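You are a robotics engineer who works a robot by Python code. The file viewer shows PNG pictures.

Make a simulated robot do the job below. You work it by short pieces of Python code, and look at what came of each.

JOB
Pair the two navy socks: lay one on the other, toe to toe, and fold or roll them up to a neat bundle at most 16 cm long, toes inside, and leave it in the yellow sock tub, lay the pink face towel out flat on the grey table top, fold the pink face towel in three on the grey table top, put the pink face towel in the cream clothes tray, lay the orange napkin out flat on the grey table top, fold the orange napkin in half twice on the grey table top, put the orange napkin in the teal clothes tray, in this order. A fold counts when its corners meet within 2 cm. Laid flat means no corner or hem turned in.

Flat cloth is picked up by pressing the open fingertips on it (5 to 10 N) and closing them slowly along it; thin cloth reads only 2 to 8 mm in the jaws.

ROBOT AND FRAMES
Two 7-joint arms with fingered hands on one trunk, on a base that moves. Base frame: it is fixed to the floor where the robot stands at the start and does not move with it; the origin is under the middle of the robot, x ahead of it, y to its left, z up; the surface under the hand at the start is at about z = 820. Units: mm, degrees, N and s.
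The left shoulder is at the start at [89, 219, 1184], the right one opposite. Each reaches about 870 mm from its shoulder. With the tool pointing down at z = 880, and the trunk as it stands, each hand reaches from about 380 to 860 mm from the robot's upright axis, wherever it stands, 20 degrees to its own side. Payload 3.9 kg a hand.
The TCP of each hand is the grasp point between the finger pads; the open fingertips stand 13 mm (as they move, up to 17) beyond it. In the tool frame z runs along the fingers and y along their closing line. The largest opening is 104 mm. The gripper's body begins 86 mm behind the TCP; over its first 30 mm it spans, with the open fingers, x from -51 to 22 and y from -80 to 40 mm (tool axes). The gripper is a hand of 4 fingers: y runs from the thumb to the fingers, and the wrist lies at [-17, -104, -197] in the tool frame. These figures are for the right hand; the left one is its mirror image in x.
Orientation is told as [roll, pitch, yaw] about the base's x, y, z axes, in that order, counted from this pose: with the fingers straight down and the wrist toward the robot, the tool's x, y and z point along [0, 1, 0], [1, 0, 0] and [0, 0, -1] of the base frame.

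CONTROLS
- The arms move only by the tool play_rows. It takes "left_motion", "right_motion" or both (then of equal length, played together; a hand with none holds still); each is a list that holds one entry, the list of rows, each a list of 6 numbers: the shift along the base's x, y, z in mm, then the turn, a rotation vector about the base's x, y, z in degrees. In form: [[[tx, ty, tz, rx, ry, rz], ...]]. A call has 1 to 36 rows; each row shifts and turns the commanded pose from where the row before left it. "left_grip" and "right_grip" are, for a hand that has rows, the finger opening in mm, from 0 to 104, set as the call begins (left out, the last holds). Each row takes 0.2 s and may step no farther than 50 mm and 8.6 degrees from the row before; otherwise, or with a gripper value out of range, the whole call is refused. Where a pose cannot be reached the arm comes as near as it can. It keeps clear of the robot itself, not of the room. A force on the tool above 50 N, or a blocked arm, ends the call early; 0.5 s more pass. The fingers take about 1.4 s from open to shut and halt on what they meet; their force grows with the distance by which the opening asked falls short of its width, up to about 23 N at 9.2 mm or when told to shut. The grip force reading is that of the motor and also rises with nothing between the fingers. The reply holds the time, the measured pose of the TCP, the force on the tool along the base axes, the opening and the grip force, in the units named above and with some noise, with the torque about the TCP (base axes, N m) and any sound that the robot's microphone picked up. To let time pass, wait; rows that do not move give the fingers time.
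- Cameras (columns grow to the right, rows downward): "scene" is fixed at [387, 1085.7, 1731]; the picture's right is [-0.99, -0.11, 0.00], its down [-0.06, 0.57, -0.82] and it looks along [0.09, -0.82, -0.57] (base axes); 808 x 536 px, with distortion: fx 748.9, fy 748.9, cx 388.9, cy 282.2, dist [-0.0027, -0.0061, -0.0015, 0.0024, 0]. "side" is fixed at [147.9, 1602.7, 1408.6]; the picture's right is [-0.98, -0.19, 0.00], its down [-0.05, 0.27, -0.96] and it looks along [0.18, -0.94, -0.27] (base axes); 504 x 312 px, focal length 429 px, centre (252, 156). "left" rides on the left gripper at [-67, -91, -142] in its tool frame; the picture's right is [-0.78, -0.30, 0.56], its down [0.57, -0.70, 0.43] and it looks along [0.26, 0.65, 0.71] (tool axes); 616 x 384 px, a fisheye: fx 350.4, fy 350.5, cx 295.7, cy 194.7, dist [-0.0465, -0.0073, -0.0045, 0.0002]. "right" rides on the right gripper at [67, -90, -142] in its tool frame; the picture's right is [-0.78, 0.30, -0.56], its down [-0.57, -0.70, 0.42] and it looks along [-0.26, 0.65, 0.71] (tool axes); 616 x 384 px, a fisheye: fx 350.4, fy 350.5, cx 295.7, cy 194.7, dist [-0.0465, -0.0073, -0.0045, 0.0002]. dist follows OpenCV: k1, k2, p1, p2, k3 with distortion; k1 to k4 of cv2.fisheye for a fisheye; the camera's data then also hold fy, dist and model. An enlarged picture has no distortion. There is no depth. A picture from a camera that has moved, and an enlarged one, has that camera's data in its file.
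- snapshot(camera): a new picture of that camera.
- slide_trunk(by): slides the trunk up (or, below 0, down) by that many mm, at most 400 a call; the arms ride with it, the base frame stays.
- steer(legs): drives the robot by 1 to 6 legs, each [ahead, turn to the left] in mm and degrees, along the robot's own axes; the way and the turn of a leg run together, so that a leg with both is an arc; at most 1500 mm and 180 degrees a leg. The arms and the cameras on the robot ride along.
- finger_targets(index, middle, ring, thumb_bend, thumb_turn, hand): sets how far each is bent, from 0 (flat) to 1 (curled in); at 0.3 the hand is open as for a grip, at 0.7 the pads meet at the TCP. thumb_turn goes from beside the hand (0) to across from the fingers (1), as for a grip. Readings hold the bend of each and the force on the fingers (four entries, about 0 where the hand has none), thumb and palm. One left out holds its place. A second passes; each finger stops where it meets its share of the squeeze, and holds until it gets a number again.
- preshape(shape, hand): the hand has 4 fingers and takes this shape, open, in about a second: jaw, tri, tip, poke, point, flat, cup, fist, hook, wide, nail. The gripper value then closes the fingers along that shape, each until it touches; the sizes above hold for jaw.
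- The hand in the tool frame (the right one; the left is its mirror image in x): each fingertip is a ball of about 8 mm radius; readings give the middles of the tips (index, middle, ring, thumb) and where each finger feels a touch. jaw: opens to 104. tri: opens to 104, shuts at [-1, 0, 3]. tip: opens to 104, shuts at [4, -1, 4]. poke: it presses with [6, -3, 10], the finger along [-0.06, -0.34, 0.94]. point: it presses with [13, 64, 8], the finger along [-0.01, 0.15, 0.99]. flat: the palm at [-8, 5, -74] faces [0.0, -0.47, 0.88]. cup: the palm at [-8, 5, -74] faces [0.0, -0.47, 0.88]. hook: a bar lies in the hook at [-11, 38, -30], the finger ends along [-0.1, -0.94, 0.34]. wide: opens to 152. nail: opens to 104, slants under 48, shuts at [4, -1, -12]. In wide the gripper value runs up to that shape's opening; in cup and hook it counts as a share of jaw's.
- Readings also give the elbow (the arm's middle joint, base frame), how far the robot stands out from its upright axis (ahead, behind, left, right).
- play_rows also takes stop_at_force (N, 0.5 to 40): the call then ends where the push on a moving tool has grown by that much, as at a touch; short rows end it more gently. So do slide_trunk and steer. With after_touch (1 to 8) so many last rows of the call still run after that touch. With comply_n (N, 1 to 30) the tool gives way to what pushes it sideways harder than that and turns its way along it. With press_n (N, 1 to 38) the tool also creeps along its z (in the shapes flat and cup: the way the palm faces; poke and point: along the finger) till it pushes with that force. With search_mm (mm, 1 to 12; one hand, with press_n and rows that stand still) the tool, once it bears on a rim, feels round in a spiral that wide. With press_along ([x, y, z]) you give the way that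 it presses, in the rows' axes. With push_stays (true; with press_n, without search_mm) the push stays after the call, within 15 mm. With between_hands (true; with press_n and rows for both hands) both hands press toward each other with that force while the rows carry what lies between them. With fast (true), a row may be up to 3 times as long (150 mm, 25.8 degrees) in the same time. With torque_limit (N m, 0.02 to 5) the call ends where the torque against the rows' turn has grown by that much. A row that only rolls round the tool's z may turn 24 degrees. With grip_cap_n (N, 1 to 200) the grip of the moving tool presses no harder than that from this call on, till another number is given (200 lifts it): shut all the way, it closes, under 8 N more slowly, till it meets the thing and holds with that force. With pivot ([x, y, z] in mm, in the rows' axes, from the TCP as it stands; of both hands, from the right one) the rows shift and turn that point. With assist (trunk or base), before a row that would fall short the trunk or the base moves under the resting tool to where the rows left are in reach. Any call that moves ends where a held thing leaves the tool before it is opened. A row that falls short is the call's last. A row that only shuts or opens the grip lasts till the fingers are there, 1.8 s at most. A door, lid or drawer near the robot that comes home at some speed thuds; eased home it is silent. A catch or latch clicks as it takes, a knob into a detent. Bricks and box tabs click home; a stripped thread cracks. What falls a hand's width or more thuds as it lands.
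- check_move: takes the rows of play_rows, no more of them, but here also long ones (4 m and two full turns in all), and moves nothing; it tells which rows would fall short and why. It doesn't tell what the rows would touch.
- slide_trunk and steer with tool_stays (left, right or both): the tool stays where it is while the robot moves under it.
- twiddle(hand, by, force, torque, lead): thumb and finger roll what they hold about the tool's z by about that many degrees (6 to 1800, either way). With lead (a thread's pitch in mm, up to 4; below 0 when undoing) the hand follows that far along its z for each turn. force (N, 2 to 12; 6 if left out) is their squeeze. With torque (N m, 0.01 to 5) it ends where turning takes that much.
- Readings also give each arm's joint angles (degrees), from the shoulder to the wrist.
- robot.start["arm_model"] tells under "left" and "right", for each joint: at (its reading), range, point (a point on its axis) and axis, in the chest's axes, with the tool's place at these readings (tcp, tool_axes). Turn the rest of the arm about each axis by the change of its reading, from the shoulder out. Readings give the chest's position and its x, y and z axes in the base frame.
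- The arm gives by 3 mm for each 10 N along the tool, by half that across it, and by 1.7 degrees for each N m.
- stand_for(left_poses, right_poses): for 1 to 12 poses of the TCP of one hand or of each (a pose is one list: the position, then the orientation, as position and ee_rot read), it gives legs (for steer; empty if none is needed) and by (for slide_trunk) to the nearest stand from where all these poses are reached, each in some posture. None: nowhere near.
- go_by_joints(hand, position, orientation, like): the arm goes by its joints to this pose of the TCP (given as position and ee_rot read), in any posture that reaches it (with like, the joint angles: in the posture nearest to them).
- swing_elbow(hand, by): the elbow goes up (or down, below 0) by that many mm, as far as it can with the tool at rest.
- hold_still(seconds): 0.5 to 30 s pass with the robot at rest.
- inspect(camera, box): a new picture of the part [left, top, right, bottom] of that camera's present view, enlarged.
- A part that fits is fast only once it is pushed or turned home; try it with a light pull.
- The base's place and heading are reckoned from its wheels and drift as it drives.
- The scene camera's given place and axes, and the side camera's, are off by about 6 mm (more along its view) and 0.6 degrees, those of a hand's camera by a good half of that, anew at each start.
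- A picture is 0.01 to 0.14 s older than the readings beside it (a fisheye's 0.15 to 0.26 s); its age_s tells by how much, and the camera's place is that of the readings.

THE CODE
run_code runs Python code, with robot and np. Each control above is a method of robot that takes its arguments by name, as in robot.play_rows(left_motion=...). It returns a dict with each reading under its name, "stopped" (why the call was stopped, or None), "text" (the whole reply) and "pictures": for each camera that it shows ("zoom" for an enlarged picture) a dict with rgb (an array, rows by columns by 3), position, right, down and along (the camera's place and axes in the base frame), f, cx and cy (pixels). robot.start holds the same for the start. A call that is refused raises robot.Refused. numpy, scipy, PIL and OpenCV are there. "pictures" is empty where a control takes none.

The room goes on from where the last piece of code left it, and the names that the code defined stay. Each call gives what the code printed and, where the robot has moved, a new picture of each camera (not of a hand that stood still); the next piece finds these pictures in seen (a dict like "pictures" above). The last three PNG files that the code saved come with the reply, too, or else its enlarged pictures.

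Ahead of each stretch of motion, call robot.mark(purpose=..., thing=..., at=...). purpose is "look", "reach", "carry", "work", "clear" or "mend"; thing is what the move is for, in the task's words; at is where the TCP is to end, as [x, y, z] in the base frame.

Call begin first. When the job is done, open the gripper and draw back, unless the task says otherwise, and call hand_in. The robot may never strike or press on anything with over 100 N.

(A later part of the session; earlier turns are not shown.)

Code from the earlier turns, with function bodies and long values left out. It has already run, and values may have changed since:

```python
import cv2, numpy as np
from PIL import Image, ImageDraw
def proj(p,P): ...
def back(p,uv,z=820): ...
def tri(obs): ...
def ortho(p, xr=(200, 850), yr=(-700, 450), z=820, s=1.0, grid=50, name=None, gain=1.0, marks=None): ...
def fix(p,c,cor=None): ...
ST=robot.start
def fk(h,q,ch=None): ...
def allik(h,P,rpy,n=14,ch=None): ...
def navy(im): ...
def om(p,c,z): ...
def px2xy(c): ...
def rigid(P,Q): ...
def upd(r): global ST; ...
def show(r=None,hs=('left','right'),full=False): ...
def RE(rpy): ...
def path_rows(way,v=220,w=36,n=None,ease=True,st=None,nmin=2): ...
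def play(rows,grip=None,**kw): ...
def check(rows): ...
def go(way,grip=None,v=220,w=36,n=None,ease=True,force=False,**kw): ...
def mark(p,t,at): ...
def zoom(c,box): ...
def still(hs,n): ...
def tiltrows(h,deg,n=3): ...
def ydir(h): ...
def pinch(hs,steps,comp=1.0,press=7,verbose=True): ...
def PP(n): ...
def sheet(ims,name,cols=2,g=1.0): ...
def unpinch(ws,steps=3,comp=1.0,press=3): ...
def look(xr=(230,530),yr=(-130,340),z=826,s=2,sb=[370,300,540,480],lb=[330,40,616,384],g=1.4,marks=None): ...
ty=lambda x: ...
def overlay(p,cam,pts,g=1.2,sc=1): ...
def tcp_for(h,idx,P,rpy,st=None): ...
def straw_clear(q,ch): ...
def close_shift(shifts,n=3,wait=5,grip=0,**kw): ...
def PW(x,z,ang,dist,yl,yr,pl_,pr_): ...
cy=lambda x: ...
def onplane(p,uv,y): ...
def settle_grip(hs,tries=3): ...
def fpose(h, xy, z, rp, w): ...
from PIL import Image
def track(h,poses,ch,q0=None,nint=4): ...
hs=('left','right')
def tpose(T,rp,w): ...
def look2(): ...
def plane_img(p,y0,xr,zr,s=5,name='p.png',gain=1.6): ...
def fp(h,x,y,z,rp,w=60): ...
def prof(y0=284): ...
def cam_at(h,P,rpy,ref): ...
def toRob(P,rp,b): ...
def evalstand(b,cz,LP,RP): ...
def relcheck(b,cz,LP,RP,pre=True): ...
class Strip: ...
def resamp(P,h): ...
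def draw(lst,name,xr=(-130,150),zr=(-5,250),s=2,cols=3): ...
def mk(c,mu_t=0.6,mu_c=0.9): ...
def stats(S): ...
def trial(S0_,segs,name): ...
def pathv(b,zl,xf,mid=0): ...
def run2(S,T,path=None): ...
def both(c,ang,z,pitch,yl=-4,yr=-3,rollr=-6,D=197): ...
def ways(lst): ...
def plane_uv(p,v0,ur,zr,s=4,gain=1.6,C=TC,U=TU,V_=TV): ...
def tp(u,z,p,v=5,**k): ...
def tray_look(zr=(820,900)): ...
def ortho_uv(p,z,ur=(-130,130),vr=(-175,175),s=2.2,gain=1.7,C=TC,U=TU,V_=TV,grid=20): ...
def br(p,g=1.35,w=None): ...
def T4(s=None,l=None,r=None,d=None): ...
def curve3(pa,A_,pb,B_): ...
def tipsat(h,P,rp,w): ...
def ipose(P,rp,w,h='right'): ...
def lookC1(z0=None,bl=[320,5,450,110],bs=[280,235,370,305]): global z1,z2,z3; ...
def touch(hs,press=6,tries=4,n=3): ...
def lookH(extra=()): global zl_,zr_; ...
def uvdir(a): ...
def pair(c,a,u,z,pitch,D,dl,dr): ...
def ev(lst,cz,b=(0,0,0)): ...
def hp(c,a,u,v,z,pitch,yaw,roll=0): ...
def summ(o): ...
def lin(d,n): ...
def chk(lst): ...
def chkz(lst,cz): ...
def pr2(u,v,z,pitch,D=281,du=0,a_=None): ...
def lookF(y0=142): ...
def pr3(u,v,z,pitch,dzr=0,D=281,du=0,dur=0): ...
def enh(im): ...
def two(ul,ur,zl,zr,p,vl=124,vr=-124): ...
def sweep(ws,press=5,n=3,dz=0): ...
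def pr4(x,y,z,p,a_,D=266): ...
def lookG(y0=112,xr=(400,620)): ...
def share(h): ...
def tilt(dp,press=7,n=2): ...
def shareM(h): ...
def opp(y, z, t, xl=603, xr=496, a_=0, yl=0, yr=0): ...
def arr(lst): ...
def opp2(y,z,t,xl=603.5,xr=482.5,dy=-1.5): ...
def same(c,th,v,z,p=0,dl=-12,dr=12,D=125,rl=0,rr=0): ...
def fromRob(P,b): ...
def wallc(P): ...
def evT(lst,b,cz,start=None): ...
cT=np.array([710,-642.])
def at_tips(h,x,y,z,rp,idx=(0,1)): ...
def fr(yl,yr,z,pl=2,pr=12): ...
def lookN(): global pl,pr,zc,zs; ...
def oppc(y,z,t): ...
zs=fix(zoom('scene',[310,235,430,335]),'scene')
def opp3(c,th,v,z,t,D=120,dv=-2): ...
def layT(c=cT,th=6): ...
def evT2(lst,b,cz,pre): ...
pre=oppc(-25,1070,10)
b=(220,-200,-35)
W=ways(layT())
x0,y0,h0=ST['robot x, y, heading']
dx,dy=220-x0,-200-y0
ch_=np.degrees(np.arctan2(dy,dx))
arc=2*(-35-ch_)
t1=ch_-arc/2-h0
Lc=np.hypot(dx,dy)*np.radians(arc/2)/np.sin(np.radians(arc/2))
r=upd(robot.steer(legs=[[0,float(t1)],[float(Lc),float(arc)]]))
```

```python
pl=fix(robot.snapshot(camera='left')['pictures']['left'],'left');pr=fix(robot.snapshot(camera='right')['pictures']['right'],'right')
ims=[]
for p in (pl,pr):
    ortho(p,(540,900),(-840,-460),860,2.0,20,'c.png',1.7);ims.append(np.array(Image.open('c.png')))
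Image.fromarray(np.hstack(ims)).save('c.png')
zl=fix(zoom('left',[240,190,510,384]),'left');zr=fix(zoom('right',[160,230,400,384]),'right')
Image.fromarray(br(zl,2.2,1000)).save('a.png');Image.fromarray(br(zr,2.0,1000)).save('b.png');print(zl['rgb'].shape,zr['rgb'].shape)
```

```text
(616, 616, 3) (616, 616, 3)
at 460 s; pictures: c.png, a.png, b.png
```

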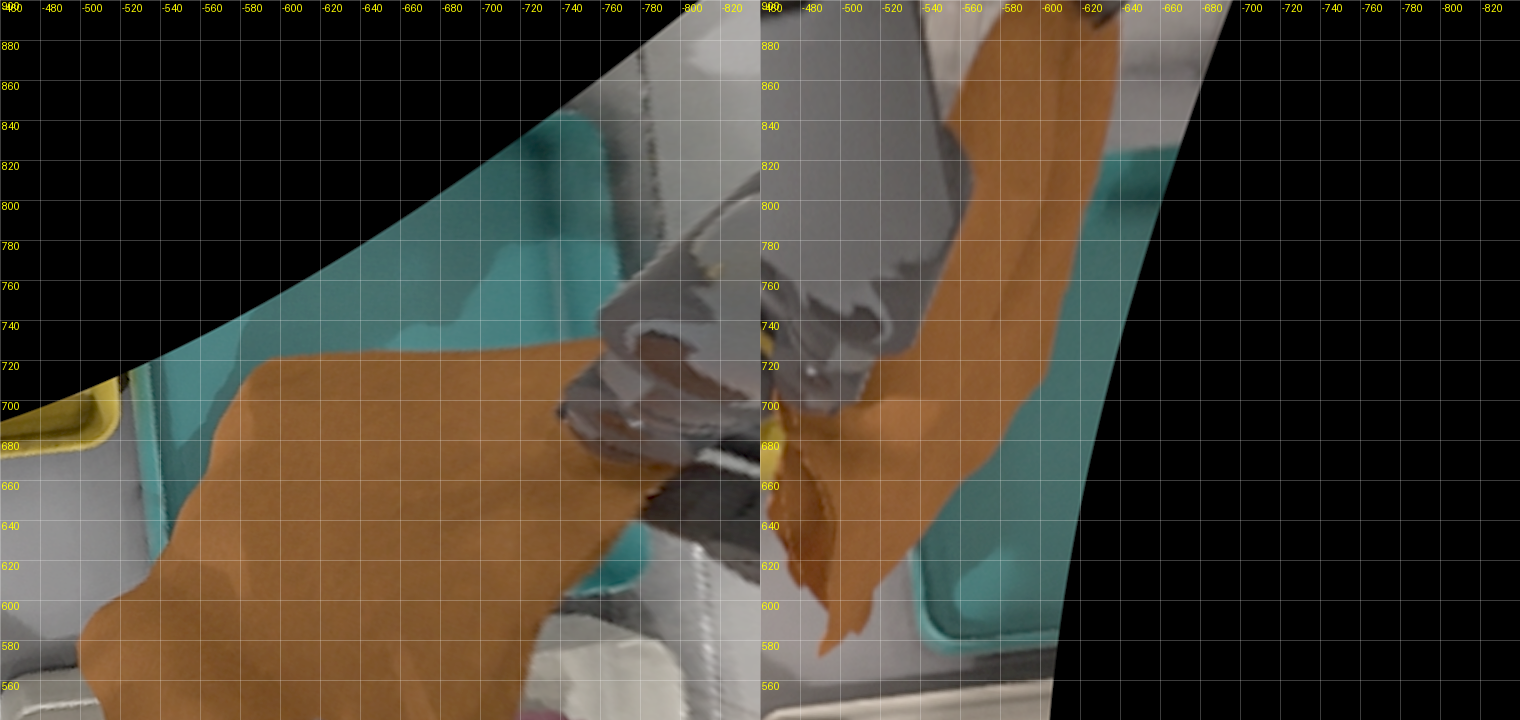

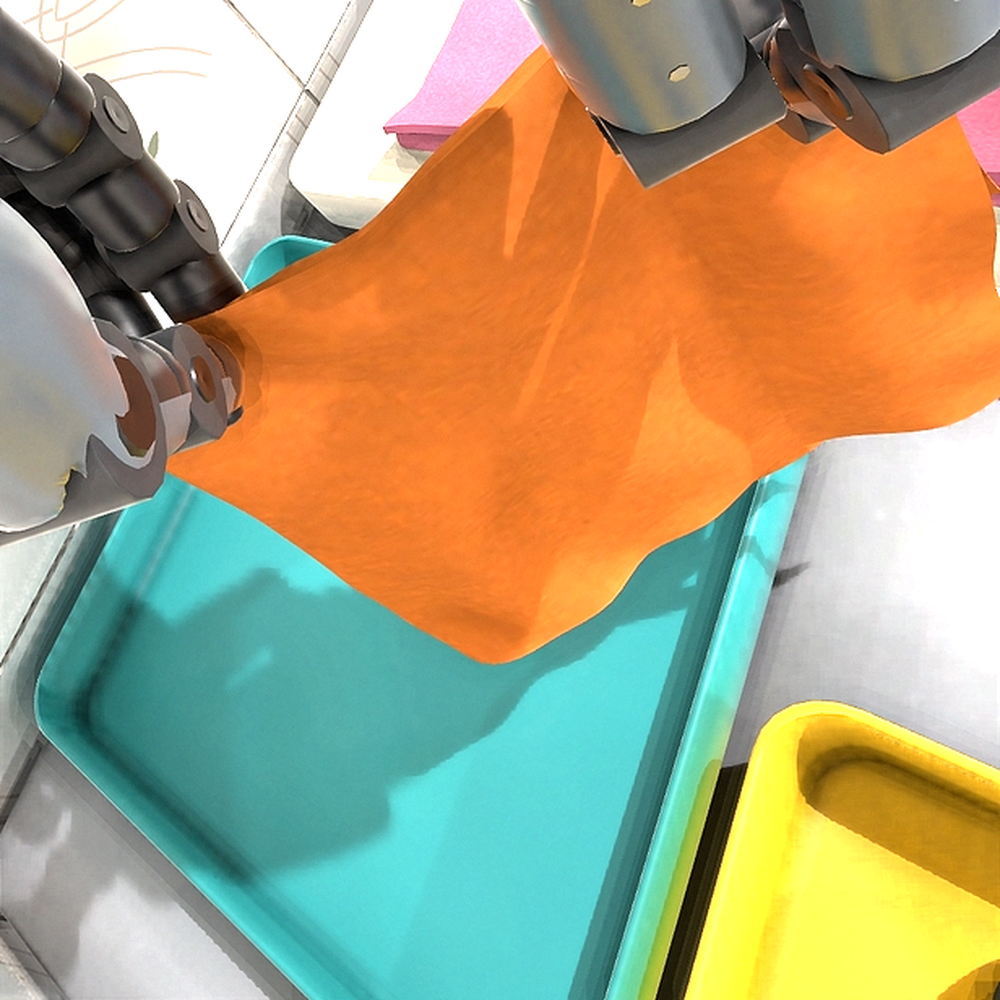

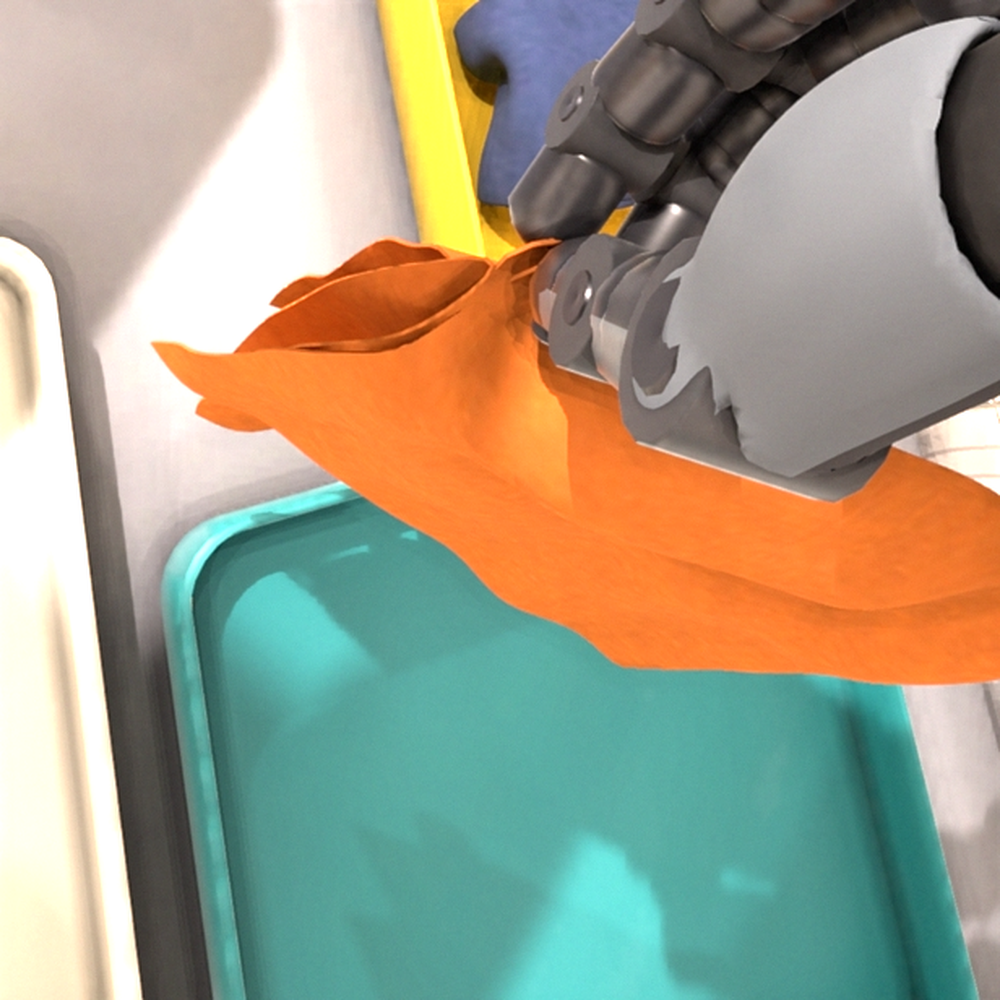

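```python
def orthoT(p,z,c=cT,th=6,ur=(-150,170),vr=(-190,160),s=2.2,gain=1.6,grid=20,marks=None):
    U,V=uvdir(th);W=int((vr[1]-vr[0])*s);H=int((ur[1]-ur[0])*s)
    vv=vr[1]-(np.arange(W)+.5)/s;uu=ur[1]-(np.arange(H)+.5)/s
    Vg,Ug=np.meshgrid(vv,uu);P=np.stack([c[0]+U[0]*Ug+V[0]*Vg,c[1]+U[1]*Ug+V[1]*Vg,np.full_like(Ug,z)],-1)
    uv=proj(p,P).astype(np.float32);im=cv2.remap(np.ascontiguousarray(p['rgb']),uv[...,0],uv[...,1],cv2.INTER_CUBIC)
    im=np.clip(255*(im/255.)**(1/gain),0,255).astype(np.uint8);I=Image.fromarray(im);D=ImageDraw.Draw(I,'RGBA')
    if grid:
        for x in range(int(np.ceil(ur[0]/grid))*grid,int(ur[1])+1,grid):
            v=(ur[1]-x)*s;D.line([(0,v),(W,v)],fill=(255,255,255,55));D.text((2,v),str(x),fill=(255,255,0,255))
        for y in range(int(np.ceil(vr[0]/grid))*grid,int(vr[1])+1,grid):
            u=(vr[1]-y)*s;D.line([(u,0),(u,H)],fill=(255,255,255,55));D.text((u+2,2),str(y),fill=(255,255,0,255))
    return np.array(I)
Image.fromarray(np.hstack([orthoT(zl,860),orthoT(zr,860)])).save('a.png')
Image.fromarray(np.hstack([orthoT(zl,822),orthoT(zr,822)])).save('b.png')
print(zl['position'],zr['position'])
```

```text
[ 710.3 -432.9 1189.3] [ 504.1 -509.3 1229.7]
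at 460 s; pictures: a.png, b.png
```

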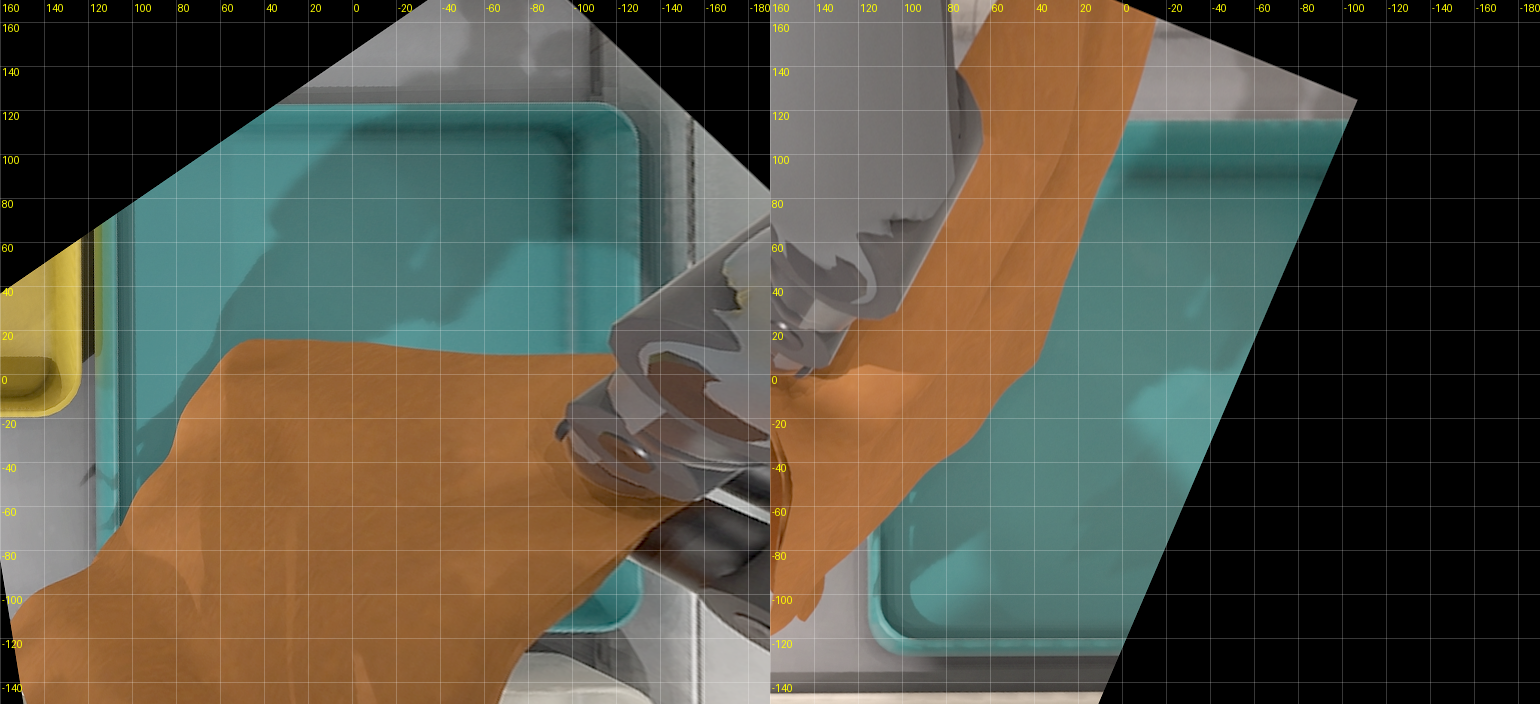

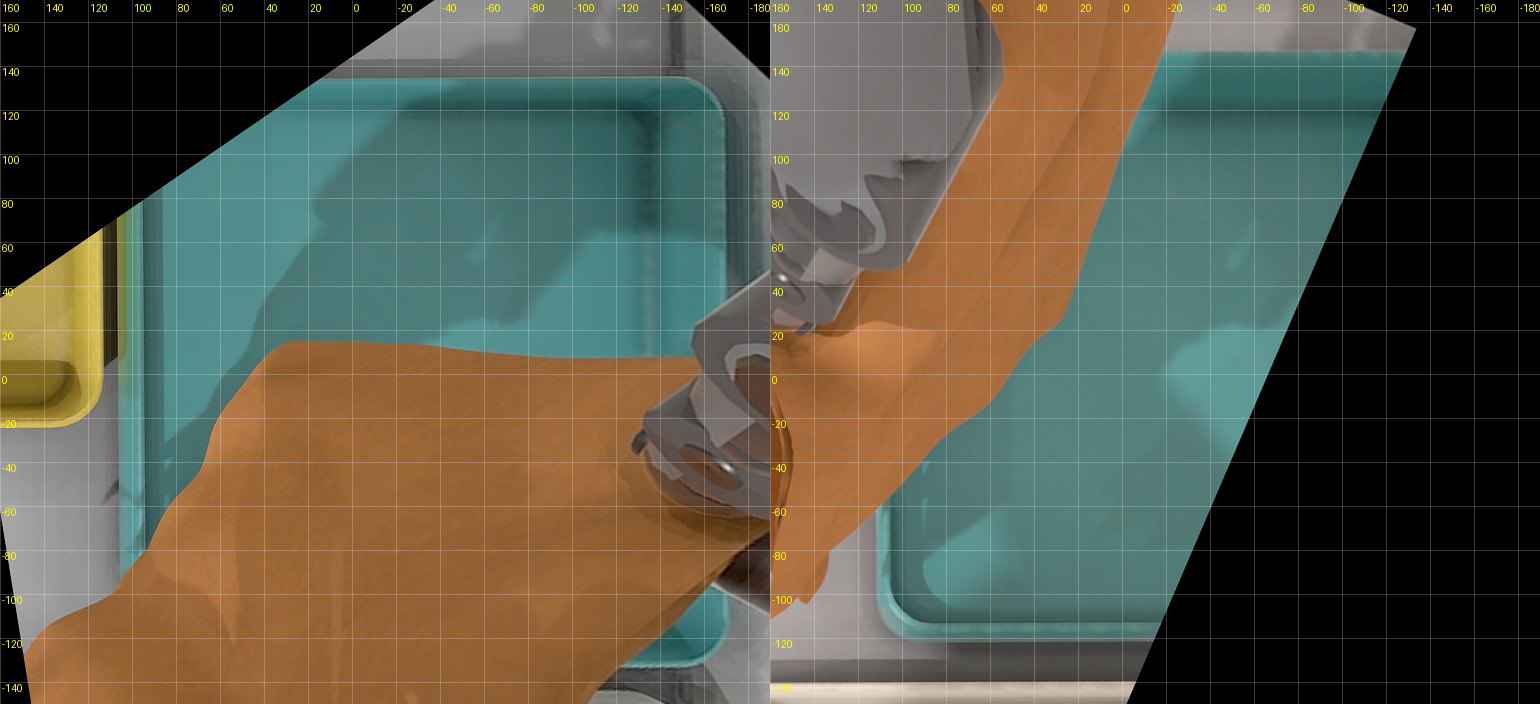

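```python
cT2=cT+uvdir(6)[1]*-12
mid=opp3(cT2+uvdir(6)[0]*-25,-8,10,1068,20)
way=[mid,opp3(cT2,6,-68,1048,30),opp3(cT2,6,-88,1022,33),opp3(cT2,6,-104,1006,34)]
rest=[opp3(cT2,6,-85,985,33),opp3(cT2,6,-30,940,29),opp3(cT2,6,35,885,22),opp3(cT2,6,78,848,15)]
print(chk(way+rest))
mark('carry','orange napkin to the teal clothes tray',(722,-757,1006))
r=go(ways(way[:3]),v=110,w=24); show(full=True)
for h in hs: 
    b=ST['robot x, y, heading'];Pw=fromRob(np.array(fk(h,ST[h+'_joint angles'],np.array([0,0,ST['chest position'][2]]))[2]),b);print(h,wallc(Pw[3:5]),wallc(Pw[5:]))
```

```text
(13, True, '')
t 463.7 stopped: None
  left [780.1, -731.3, 1021.7] [-0.2, -32.9, -84.1] F [0.6, -0.3, -1.2] w 2.4 gf 22.8 ff [0.1, 0.1, 0.1, 0.0, 0.1, 0.0]
     q [59.4, 12.0, -38.6, 59.8, 59.6, -30.3, -14.2] elbow [618.1, -220.6, 1108.6] tips [[-7.7, 6.9, 2.6], [10.5, 7.7, 2.5], [29.4, 2.9, 0.3], [0.1, -7.0, 0.9]]
  right [662.3, -748.5, 1020.7] [0.2, 33.2, 95.8] F [-0.5, -0.1, 1.0] w 5.9 gf 23.1 ff [0.1, 0.0, 0.0, 0.1, 0.0, 0.0]
     q [75.0, 38.9, -59.0, 66.4, 83.7, -95.9, -90.2] elbow [330.8, -666.4, 1216.5] tips [[8.2, 9.5, 3.3], [-10.9, 10.2, 2.4], [-29.8, 5.9, 0.1], [-0.6, -1.2, -1.3]]
left (np.float64(476.2450215235087), np.float64(206.4433334937788)) (np.float64(202.27586145938247), np.float64(119.81946760976106))
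right (np.float64(143.23483627165666), np.float64(468.789069386008)) (np.float64(77.0070250432364), np.float64(239.10610073208645))
at 464 s; pictures: scene, right, left, side
```

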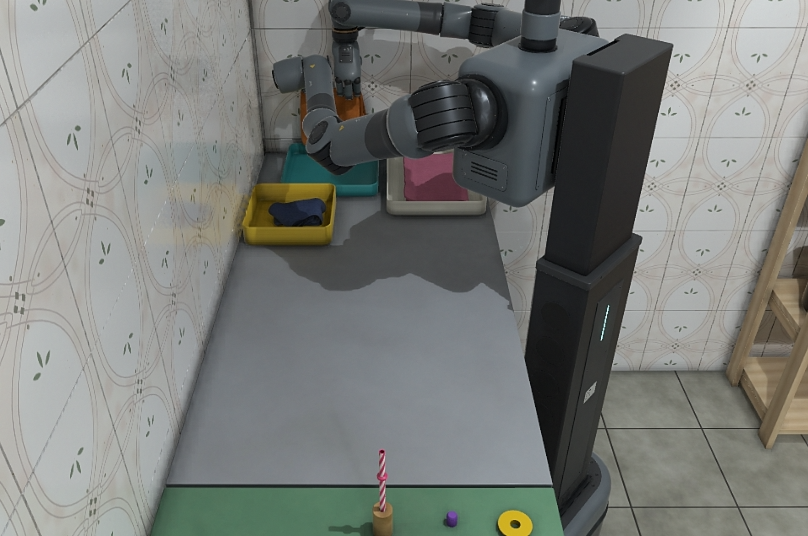

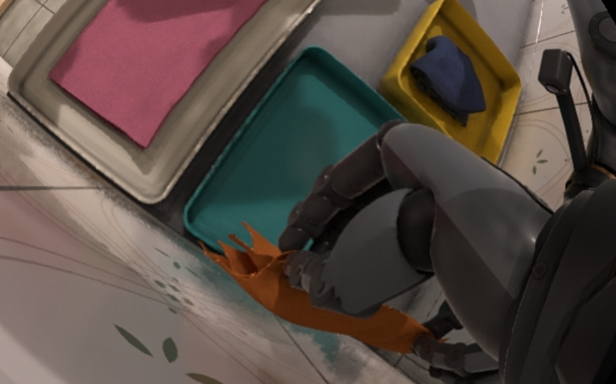

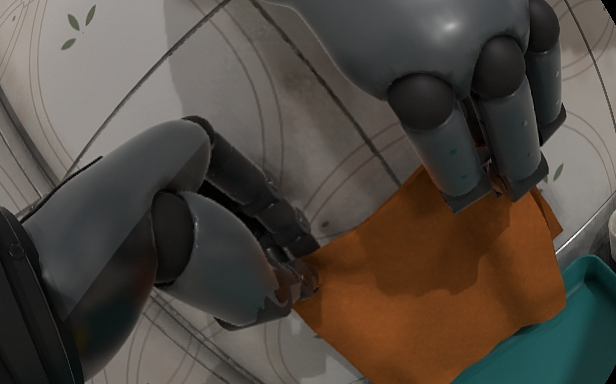

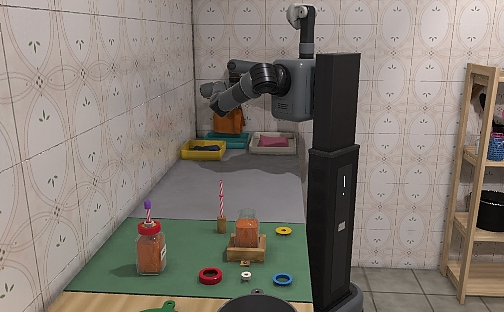

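```python
zr=fix(zoom('right',[175,195,325,345]),'right');zl=fix(zoom('left',[380,170,610,384]),'left')
Image.fromarray(br(zr,2.2,1000)).save('a.png');Image.fromarray(br(zl,2.4,1000)).save('b.png')
zd=fix(zoom('side',[200,105,265,148]),'side');Image.fromarray(br(zd,1.6,1000)).save('c.png')
```

```text
at 464 s; pictures: a.png, b.png, c.png
```

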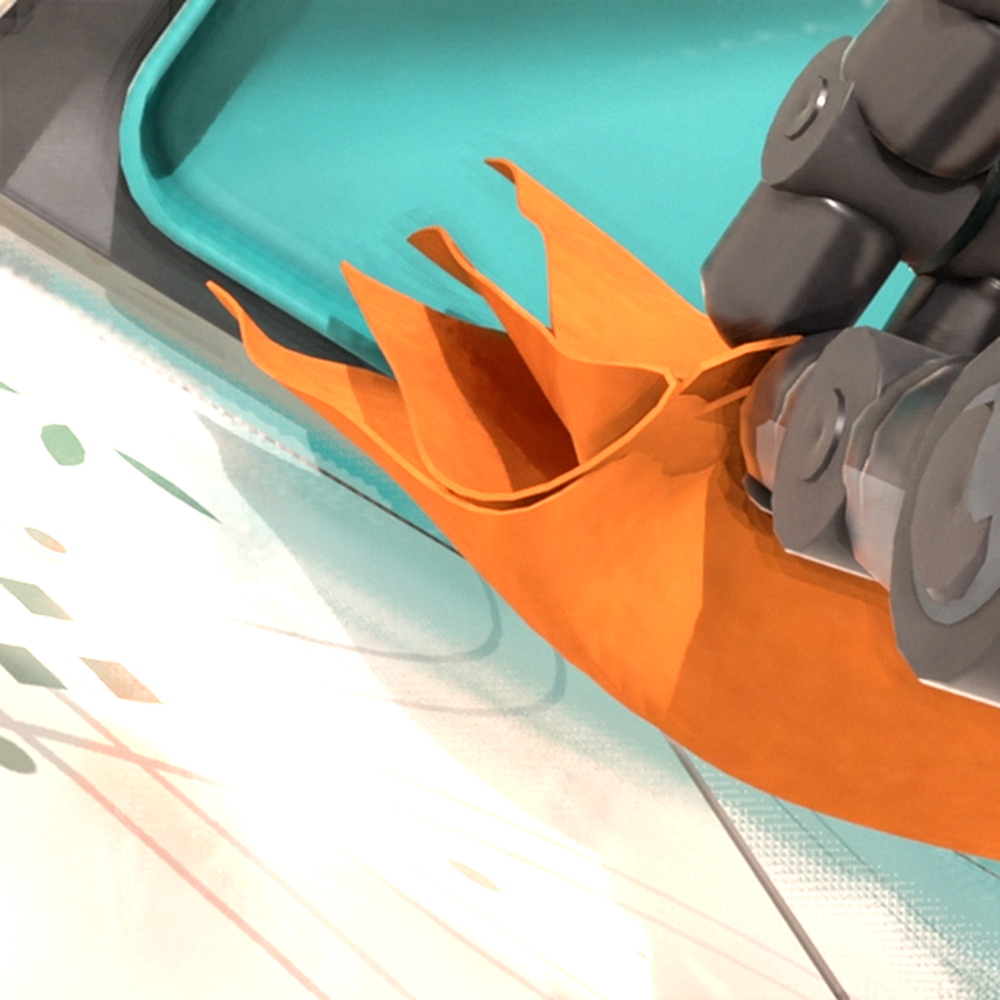

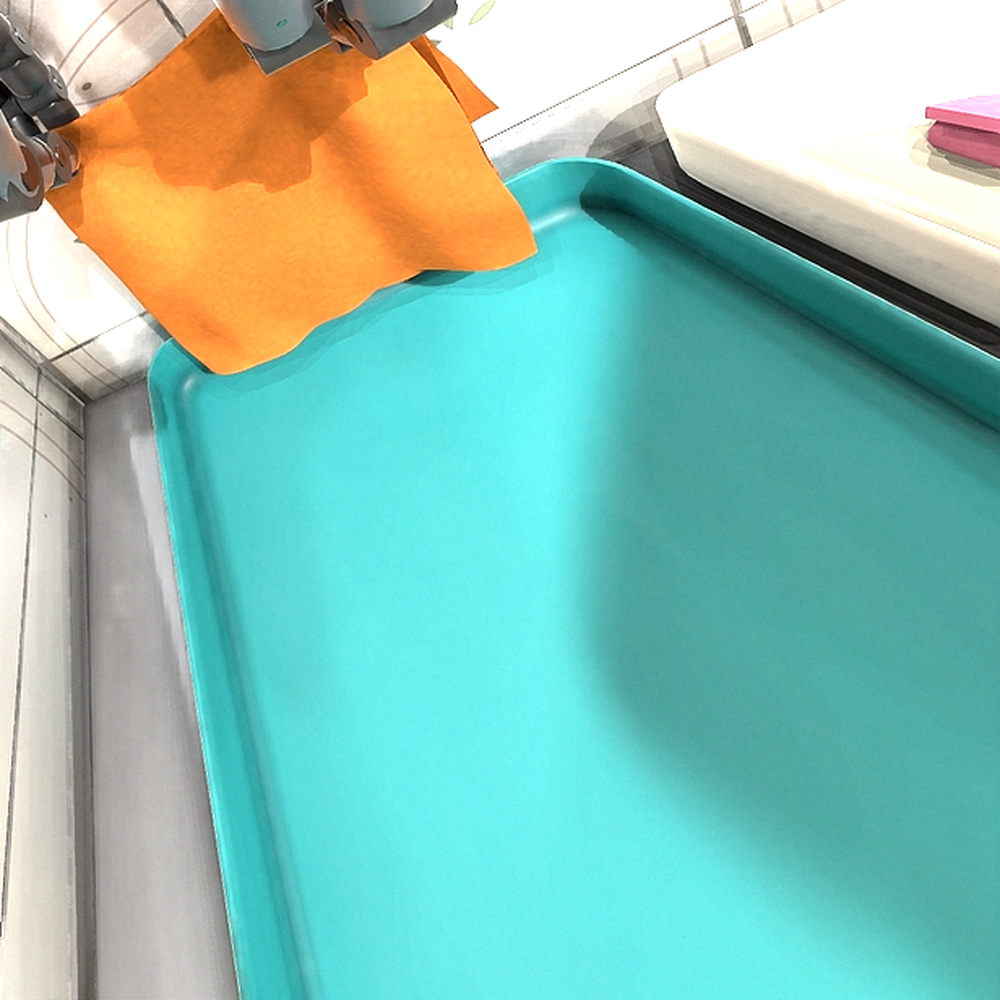

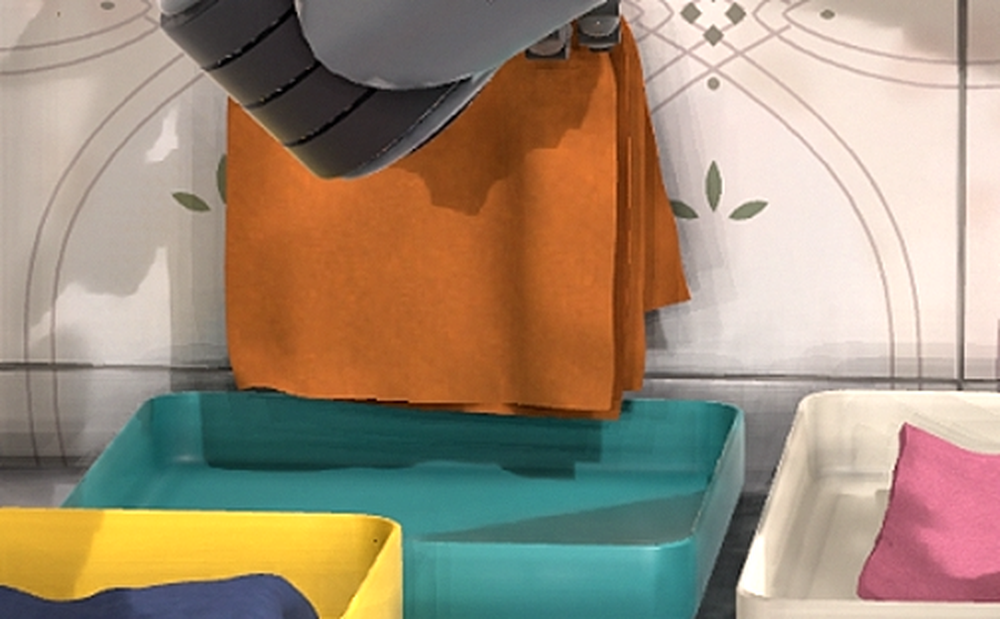

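```python
def uvz(X,c=None):
    c=cT2 if c is None else c
    U,V=uvdir(6);d=np.array(X[:2])-c;return np.array([d@U,d@V,X[2]]).round(1)
k=0.616
for nm,a,b in [('bottom outer',(487,160),(537,253)),('top outer',(208,284),(499,106))]:
    X,e=tri([(zr,(a[0]*k,a[1]*k)),(zl,(b[0]*k,b[1]*k))]);print(nm,uvz(X),np.round(e,1))
for nm,a in [('inner left',(408,238)),('inner right',(343,263))]:
    print(nm,[uvz(back(zr,(a[0]*k,a[1]*k),z)).tolist() for z in (850,860,870)])
for nm,a in [('far corner',(218,373)),('mid hem',(380,288))]:
    print(nm,[uvz(back(zl,(a[0]*k,a[1]*k),z)).tolist() for z in (860,870)])
# rim check
X,e=tri([(zr,(150*k,190*k)),(zl,(585*k,158*k))]);print('rim corner',uvz(X),e)
print('rim -v edge',[uvz(back(zr,(290*k,300*k),z)).tolist() for z in (850,856,860)],[uvz(back(zl,(515*k,174*k),z)).tolist() for z in (850,856,860)])
print(uvz(ST['left_position']),uvz(ST['right_position']))
```

```text
bottom outer [-68.5 -86.4 856.3] [2.2 2.2]
top outer [ -98.2 -122.3  895.7] [2.2 2.2]
inner left [[-72.8, -103.1, 850.0], [-74.4, -102.6, 860.0], [-76.1, -102.1, 870.0]]
inner right [[-79.3, -112.2, 850.0], [-80.8, -111.4, 860.0], [-82.3, -110.6, 870.0]]
far corner [[80.2, -91.2, 860.0], [76.5, -84.4, 870.0]]
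mid hem [[-8.0, -97.5, 860.0], [-7.9, -90.4, 870.0]]
rim corner [-112.5 -117.7  854.8] [np.float64(0.9214336149160749), np.float64(0.9214336149161221)]
rim -v edge [[-83.0, -121.7, 850.0], [-83.9, -121.1, 856.0], [-84.4, -120.7, 860.0]] [[-91.4, -128.1, 850.0], [-89.2, -123.3, 856.0], [-87.8, -120.1, 860.0]]
[  60.4  -84.1 1021.7] [ -58.6  -88.9 1020.7]
at 464 s; pictures: none, as the robot has not moved
```

```python
lay=[opp3(cT2,6,-84,998,33),opp3(cT2,6,-66,980,32),opp3(cT2,6,-20,940,28),opp3(cT2,6,42,885,21),opp3(cT2,6,79,849,15)]
print(chk(lay))
mark('carry','orange napkin into the teal clothes tray',(703,-575,849))
r=go(ways(lay),v=105,w=28); show(full=True)
print(uvz(ST['left_position']),uvz(ST['right_position']))
def lookT(z=828):
    global zl,zr,zd,zs
    zl=fix(zoom('left',[215,60,515,360]),'left');zr=fix(zoom('right',[130,170,400,384]),'right')
    Image.fromarray(np.hstack([orthoT(zl,z,cT2,ur=(-130,130),vr=(-130,130),s=2.8,gain=1.8),orthoT(zr,z,cT2,ur=(-130,130),vr=(-130,130),s=2.8,gain=1.8)])).save('a.png')
    Image.fromarray(np.hstack([br(zl,2.2,760),br(zr,2.0,760)])).save('b.png')
lookT()
```

```text
(6, True, '')
t 467.7 stopped: None
  left [762.2, -570.9, 846.9] [0.1, -15.2, -84.0] F [0.3, 0.2, 0.3] w 2.4 gf 23.1 ff [0.1, 0.0, 0.0, 0.0, 0.1, 0.0]
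     q [35.9, 25.8, -42.7, 81.6, 50.4, -40.0, -9.7] elbow [612.5, -100.4, 1030.7] tips [[-8.0, 8.3, 2.3], [10.5, 7.7, 2.5], [29.4, 2.9, 0.3], [0.4, -6.1, 0.8]]
  right [644.3, -583.1, 850.7] [-0.1, 14.8, 95.9] F [-0.1, -1.3, 2.7] w 5.9 gf 23.0 ff [0.1, 2.1, 0.0, 0.1, 0.0, 0.1]
     q [58.3, 31.5, -60.5, 75.9, 87.6, -83.0, -82.1] elbow [318.2, -643.4, 1122.0] tips [[8.2, 9.5, 3.3], [-10.9, 10.2, 2.4], [-29.8, 5.9, 0.1], [-0.6, -1.2, -1.3]]
[ 59.3  77.3 846.9] [-59.2  77.4 850.7]
at 468 s; pictures: scene, right, left, side, a.png, b.png
```

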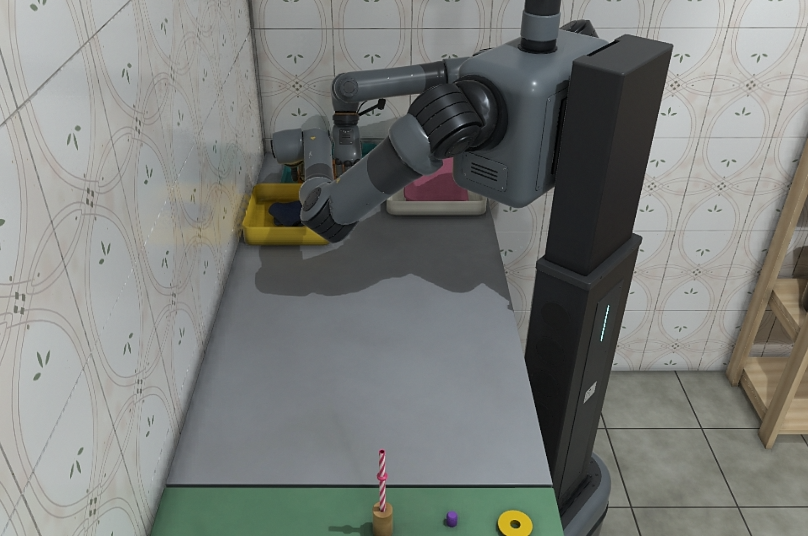

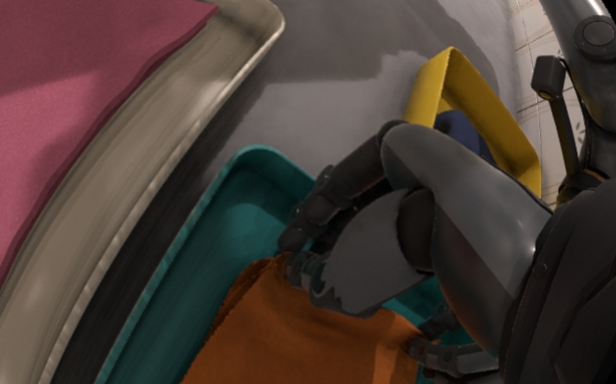

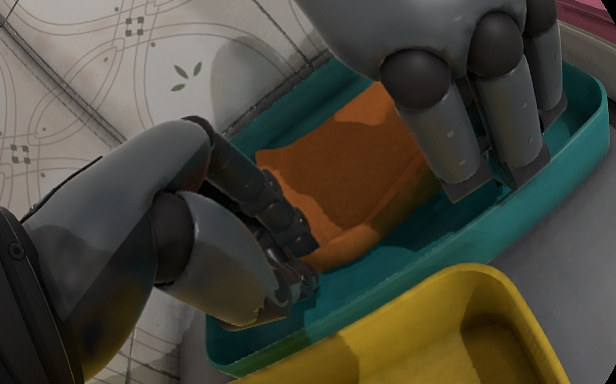

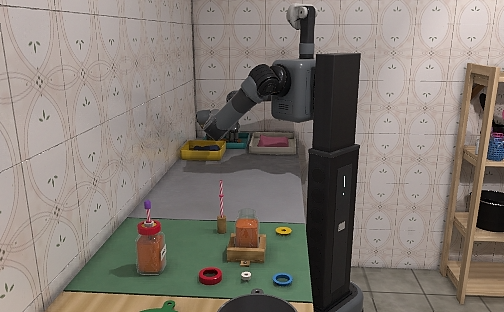

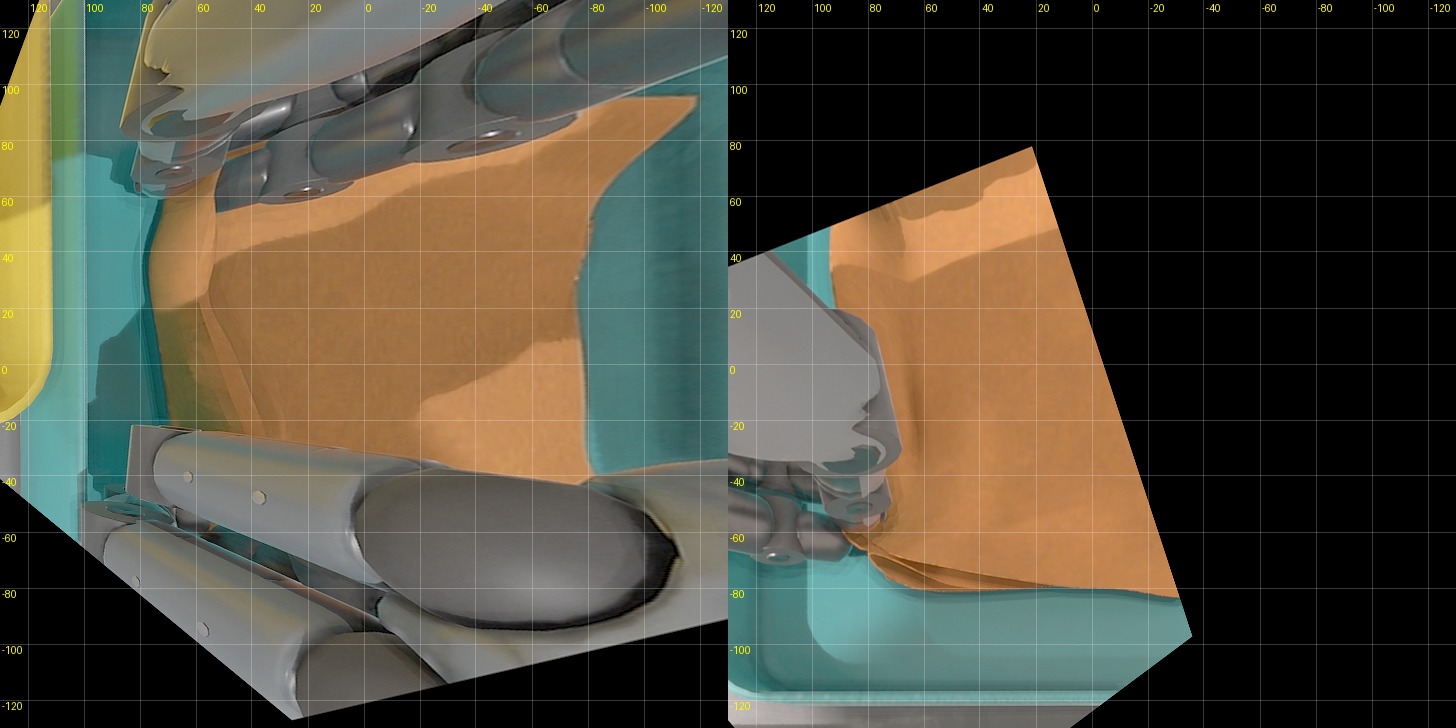

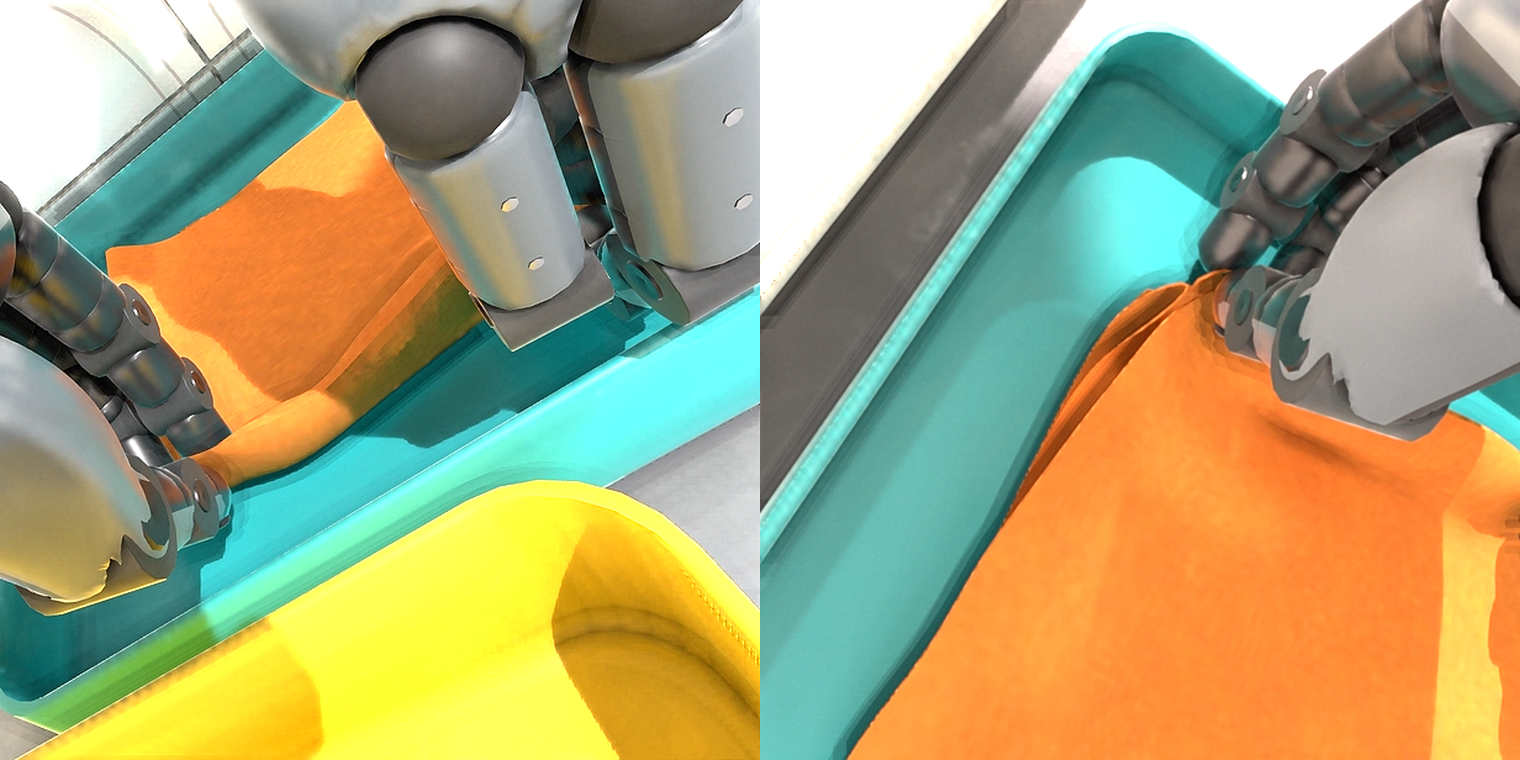

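```python
mark('clear','orange napkin',(705,-590,935))
U6,V6=uvdir(6)
r=play({h:np.vstack([lin(np.r_[-V6*8,6],3),np.zeros((1,6))]) for h in hs},grip={'left':22,'right':24}); show()
if not r['stopped']:
    r=go(ways([opp3(cT2,6,68,880,12,dv=0),opp3(cT2,6,55,940,0,dv=0)]),v=130,w=36); show()
def lookT(z=828,bl=[230,90,520,380],brr=[120,200,400,384]):
    global zl,zr,zd,zs
    zl=fix(zoom('left',bl),'left');zr=fix(zoom('right',brr),'right')
    Image.fromarray(np.hstack([orthoT(zl,z,cT2,ur=(-130,130),vr=(-130,130),s=2.8,gain=1.8),orthoT(zr,z,cT2,ur=(-130,130),vr=(-130,130),s=2.8,gain=1.8)])).save('a.png')
    Image.fromarray(np.hstack([br(zl,2.0,760),br(zr,1.9,760)])).save('b.png')
lookT()
```

```text
t 468.8 stopped: None
  left [763.4, -577.8, 852.6] [0.0, -15.2, -84.0] F [-0.1, -0.1, 0.0] w 22.6 gf 0.1 ff [0.0, 0.0, 0.0, 0.1, 0.0, 0.1]
  right [644.1, -592.0, 855.0] [0.0, 14.9, 96.0] F [-0.2, -0.5, 0.2] w 23.7 gf 0.0 ff [0.1, 0.0, 0.1, 0.1, 0.1, 0.0]
t 470.3 stopped: None
  left [764.5, -589.7, 940.9] [-0.2, 0.0, -83.9] F [0.8, 0.2, -0.1] w 22.9 gf 0.1 ff [0.0, 0.1, 0.0, 0.0, 0.0, 0.0]
  right [646.1, -606.9, 940.5] [-0.4, -0.4, 96.1] F [0.2, 0.7, -0.1] w 23.5 gf 0.1 ff [0.0, 0.1, 0.0, 0.0, 0.0, 0.0]
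at 470 s; pictures: scene, right, left, side, a.png, b.png
```

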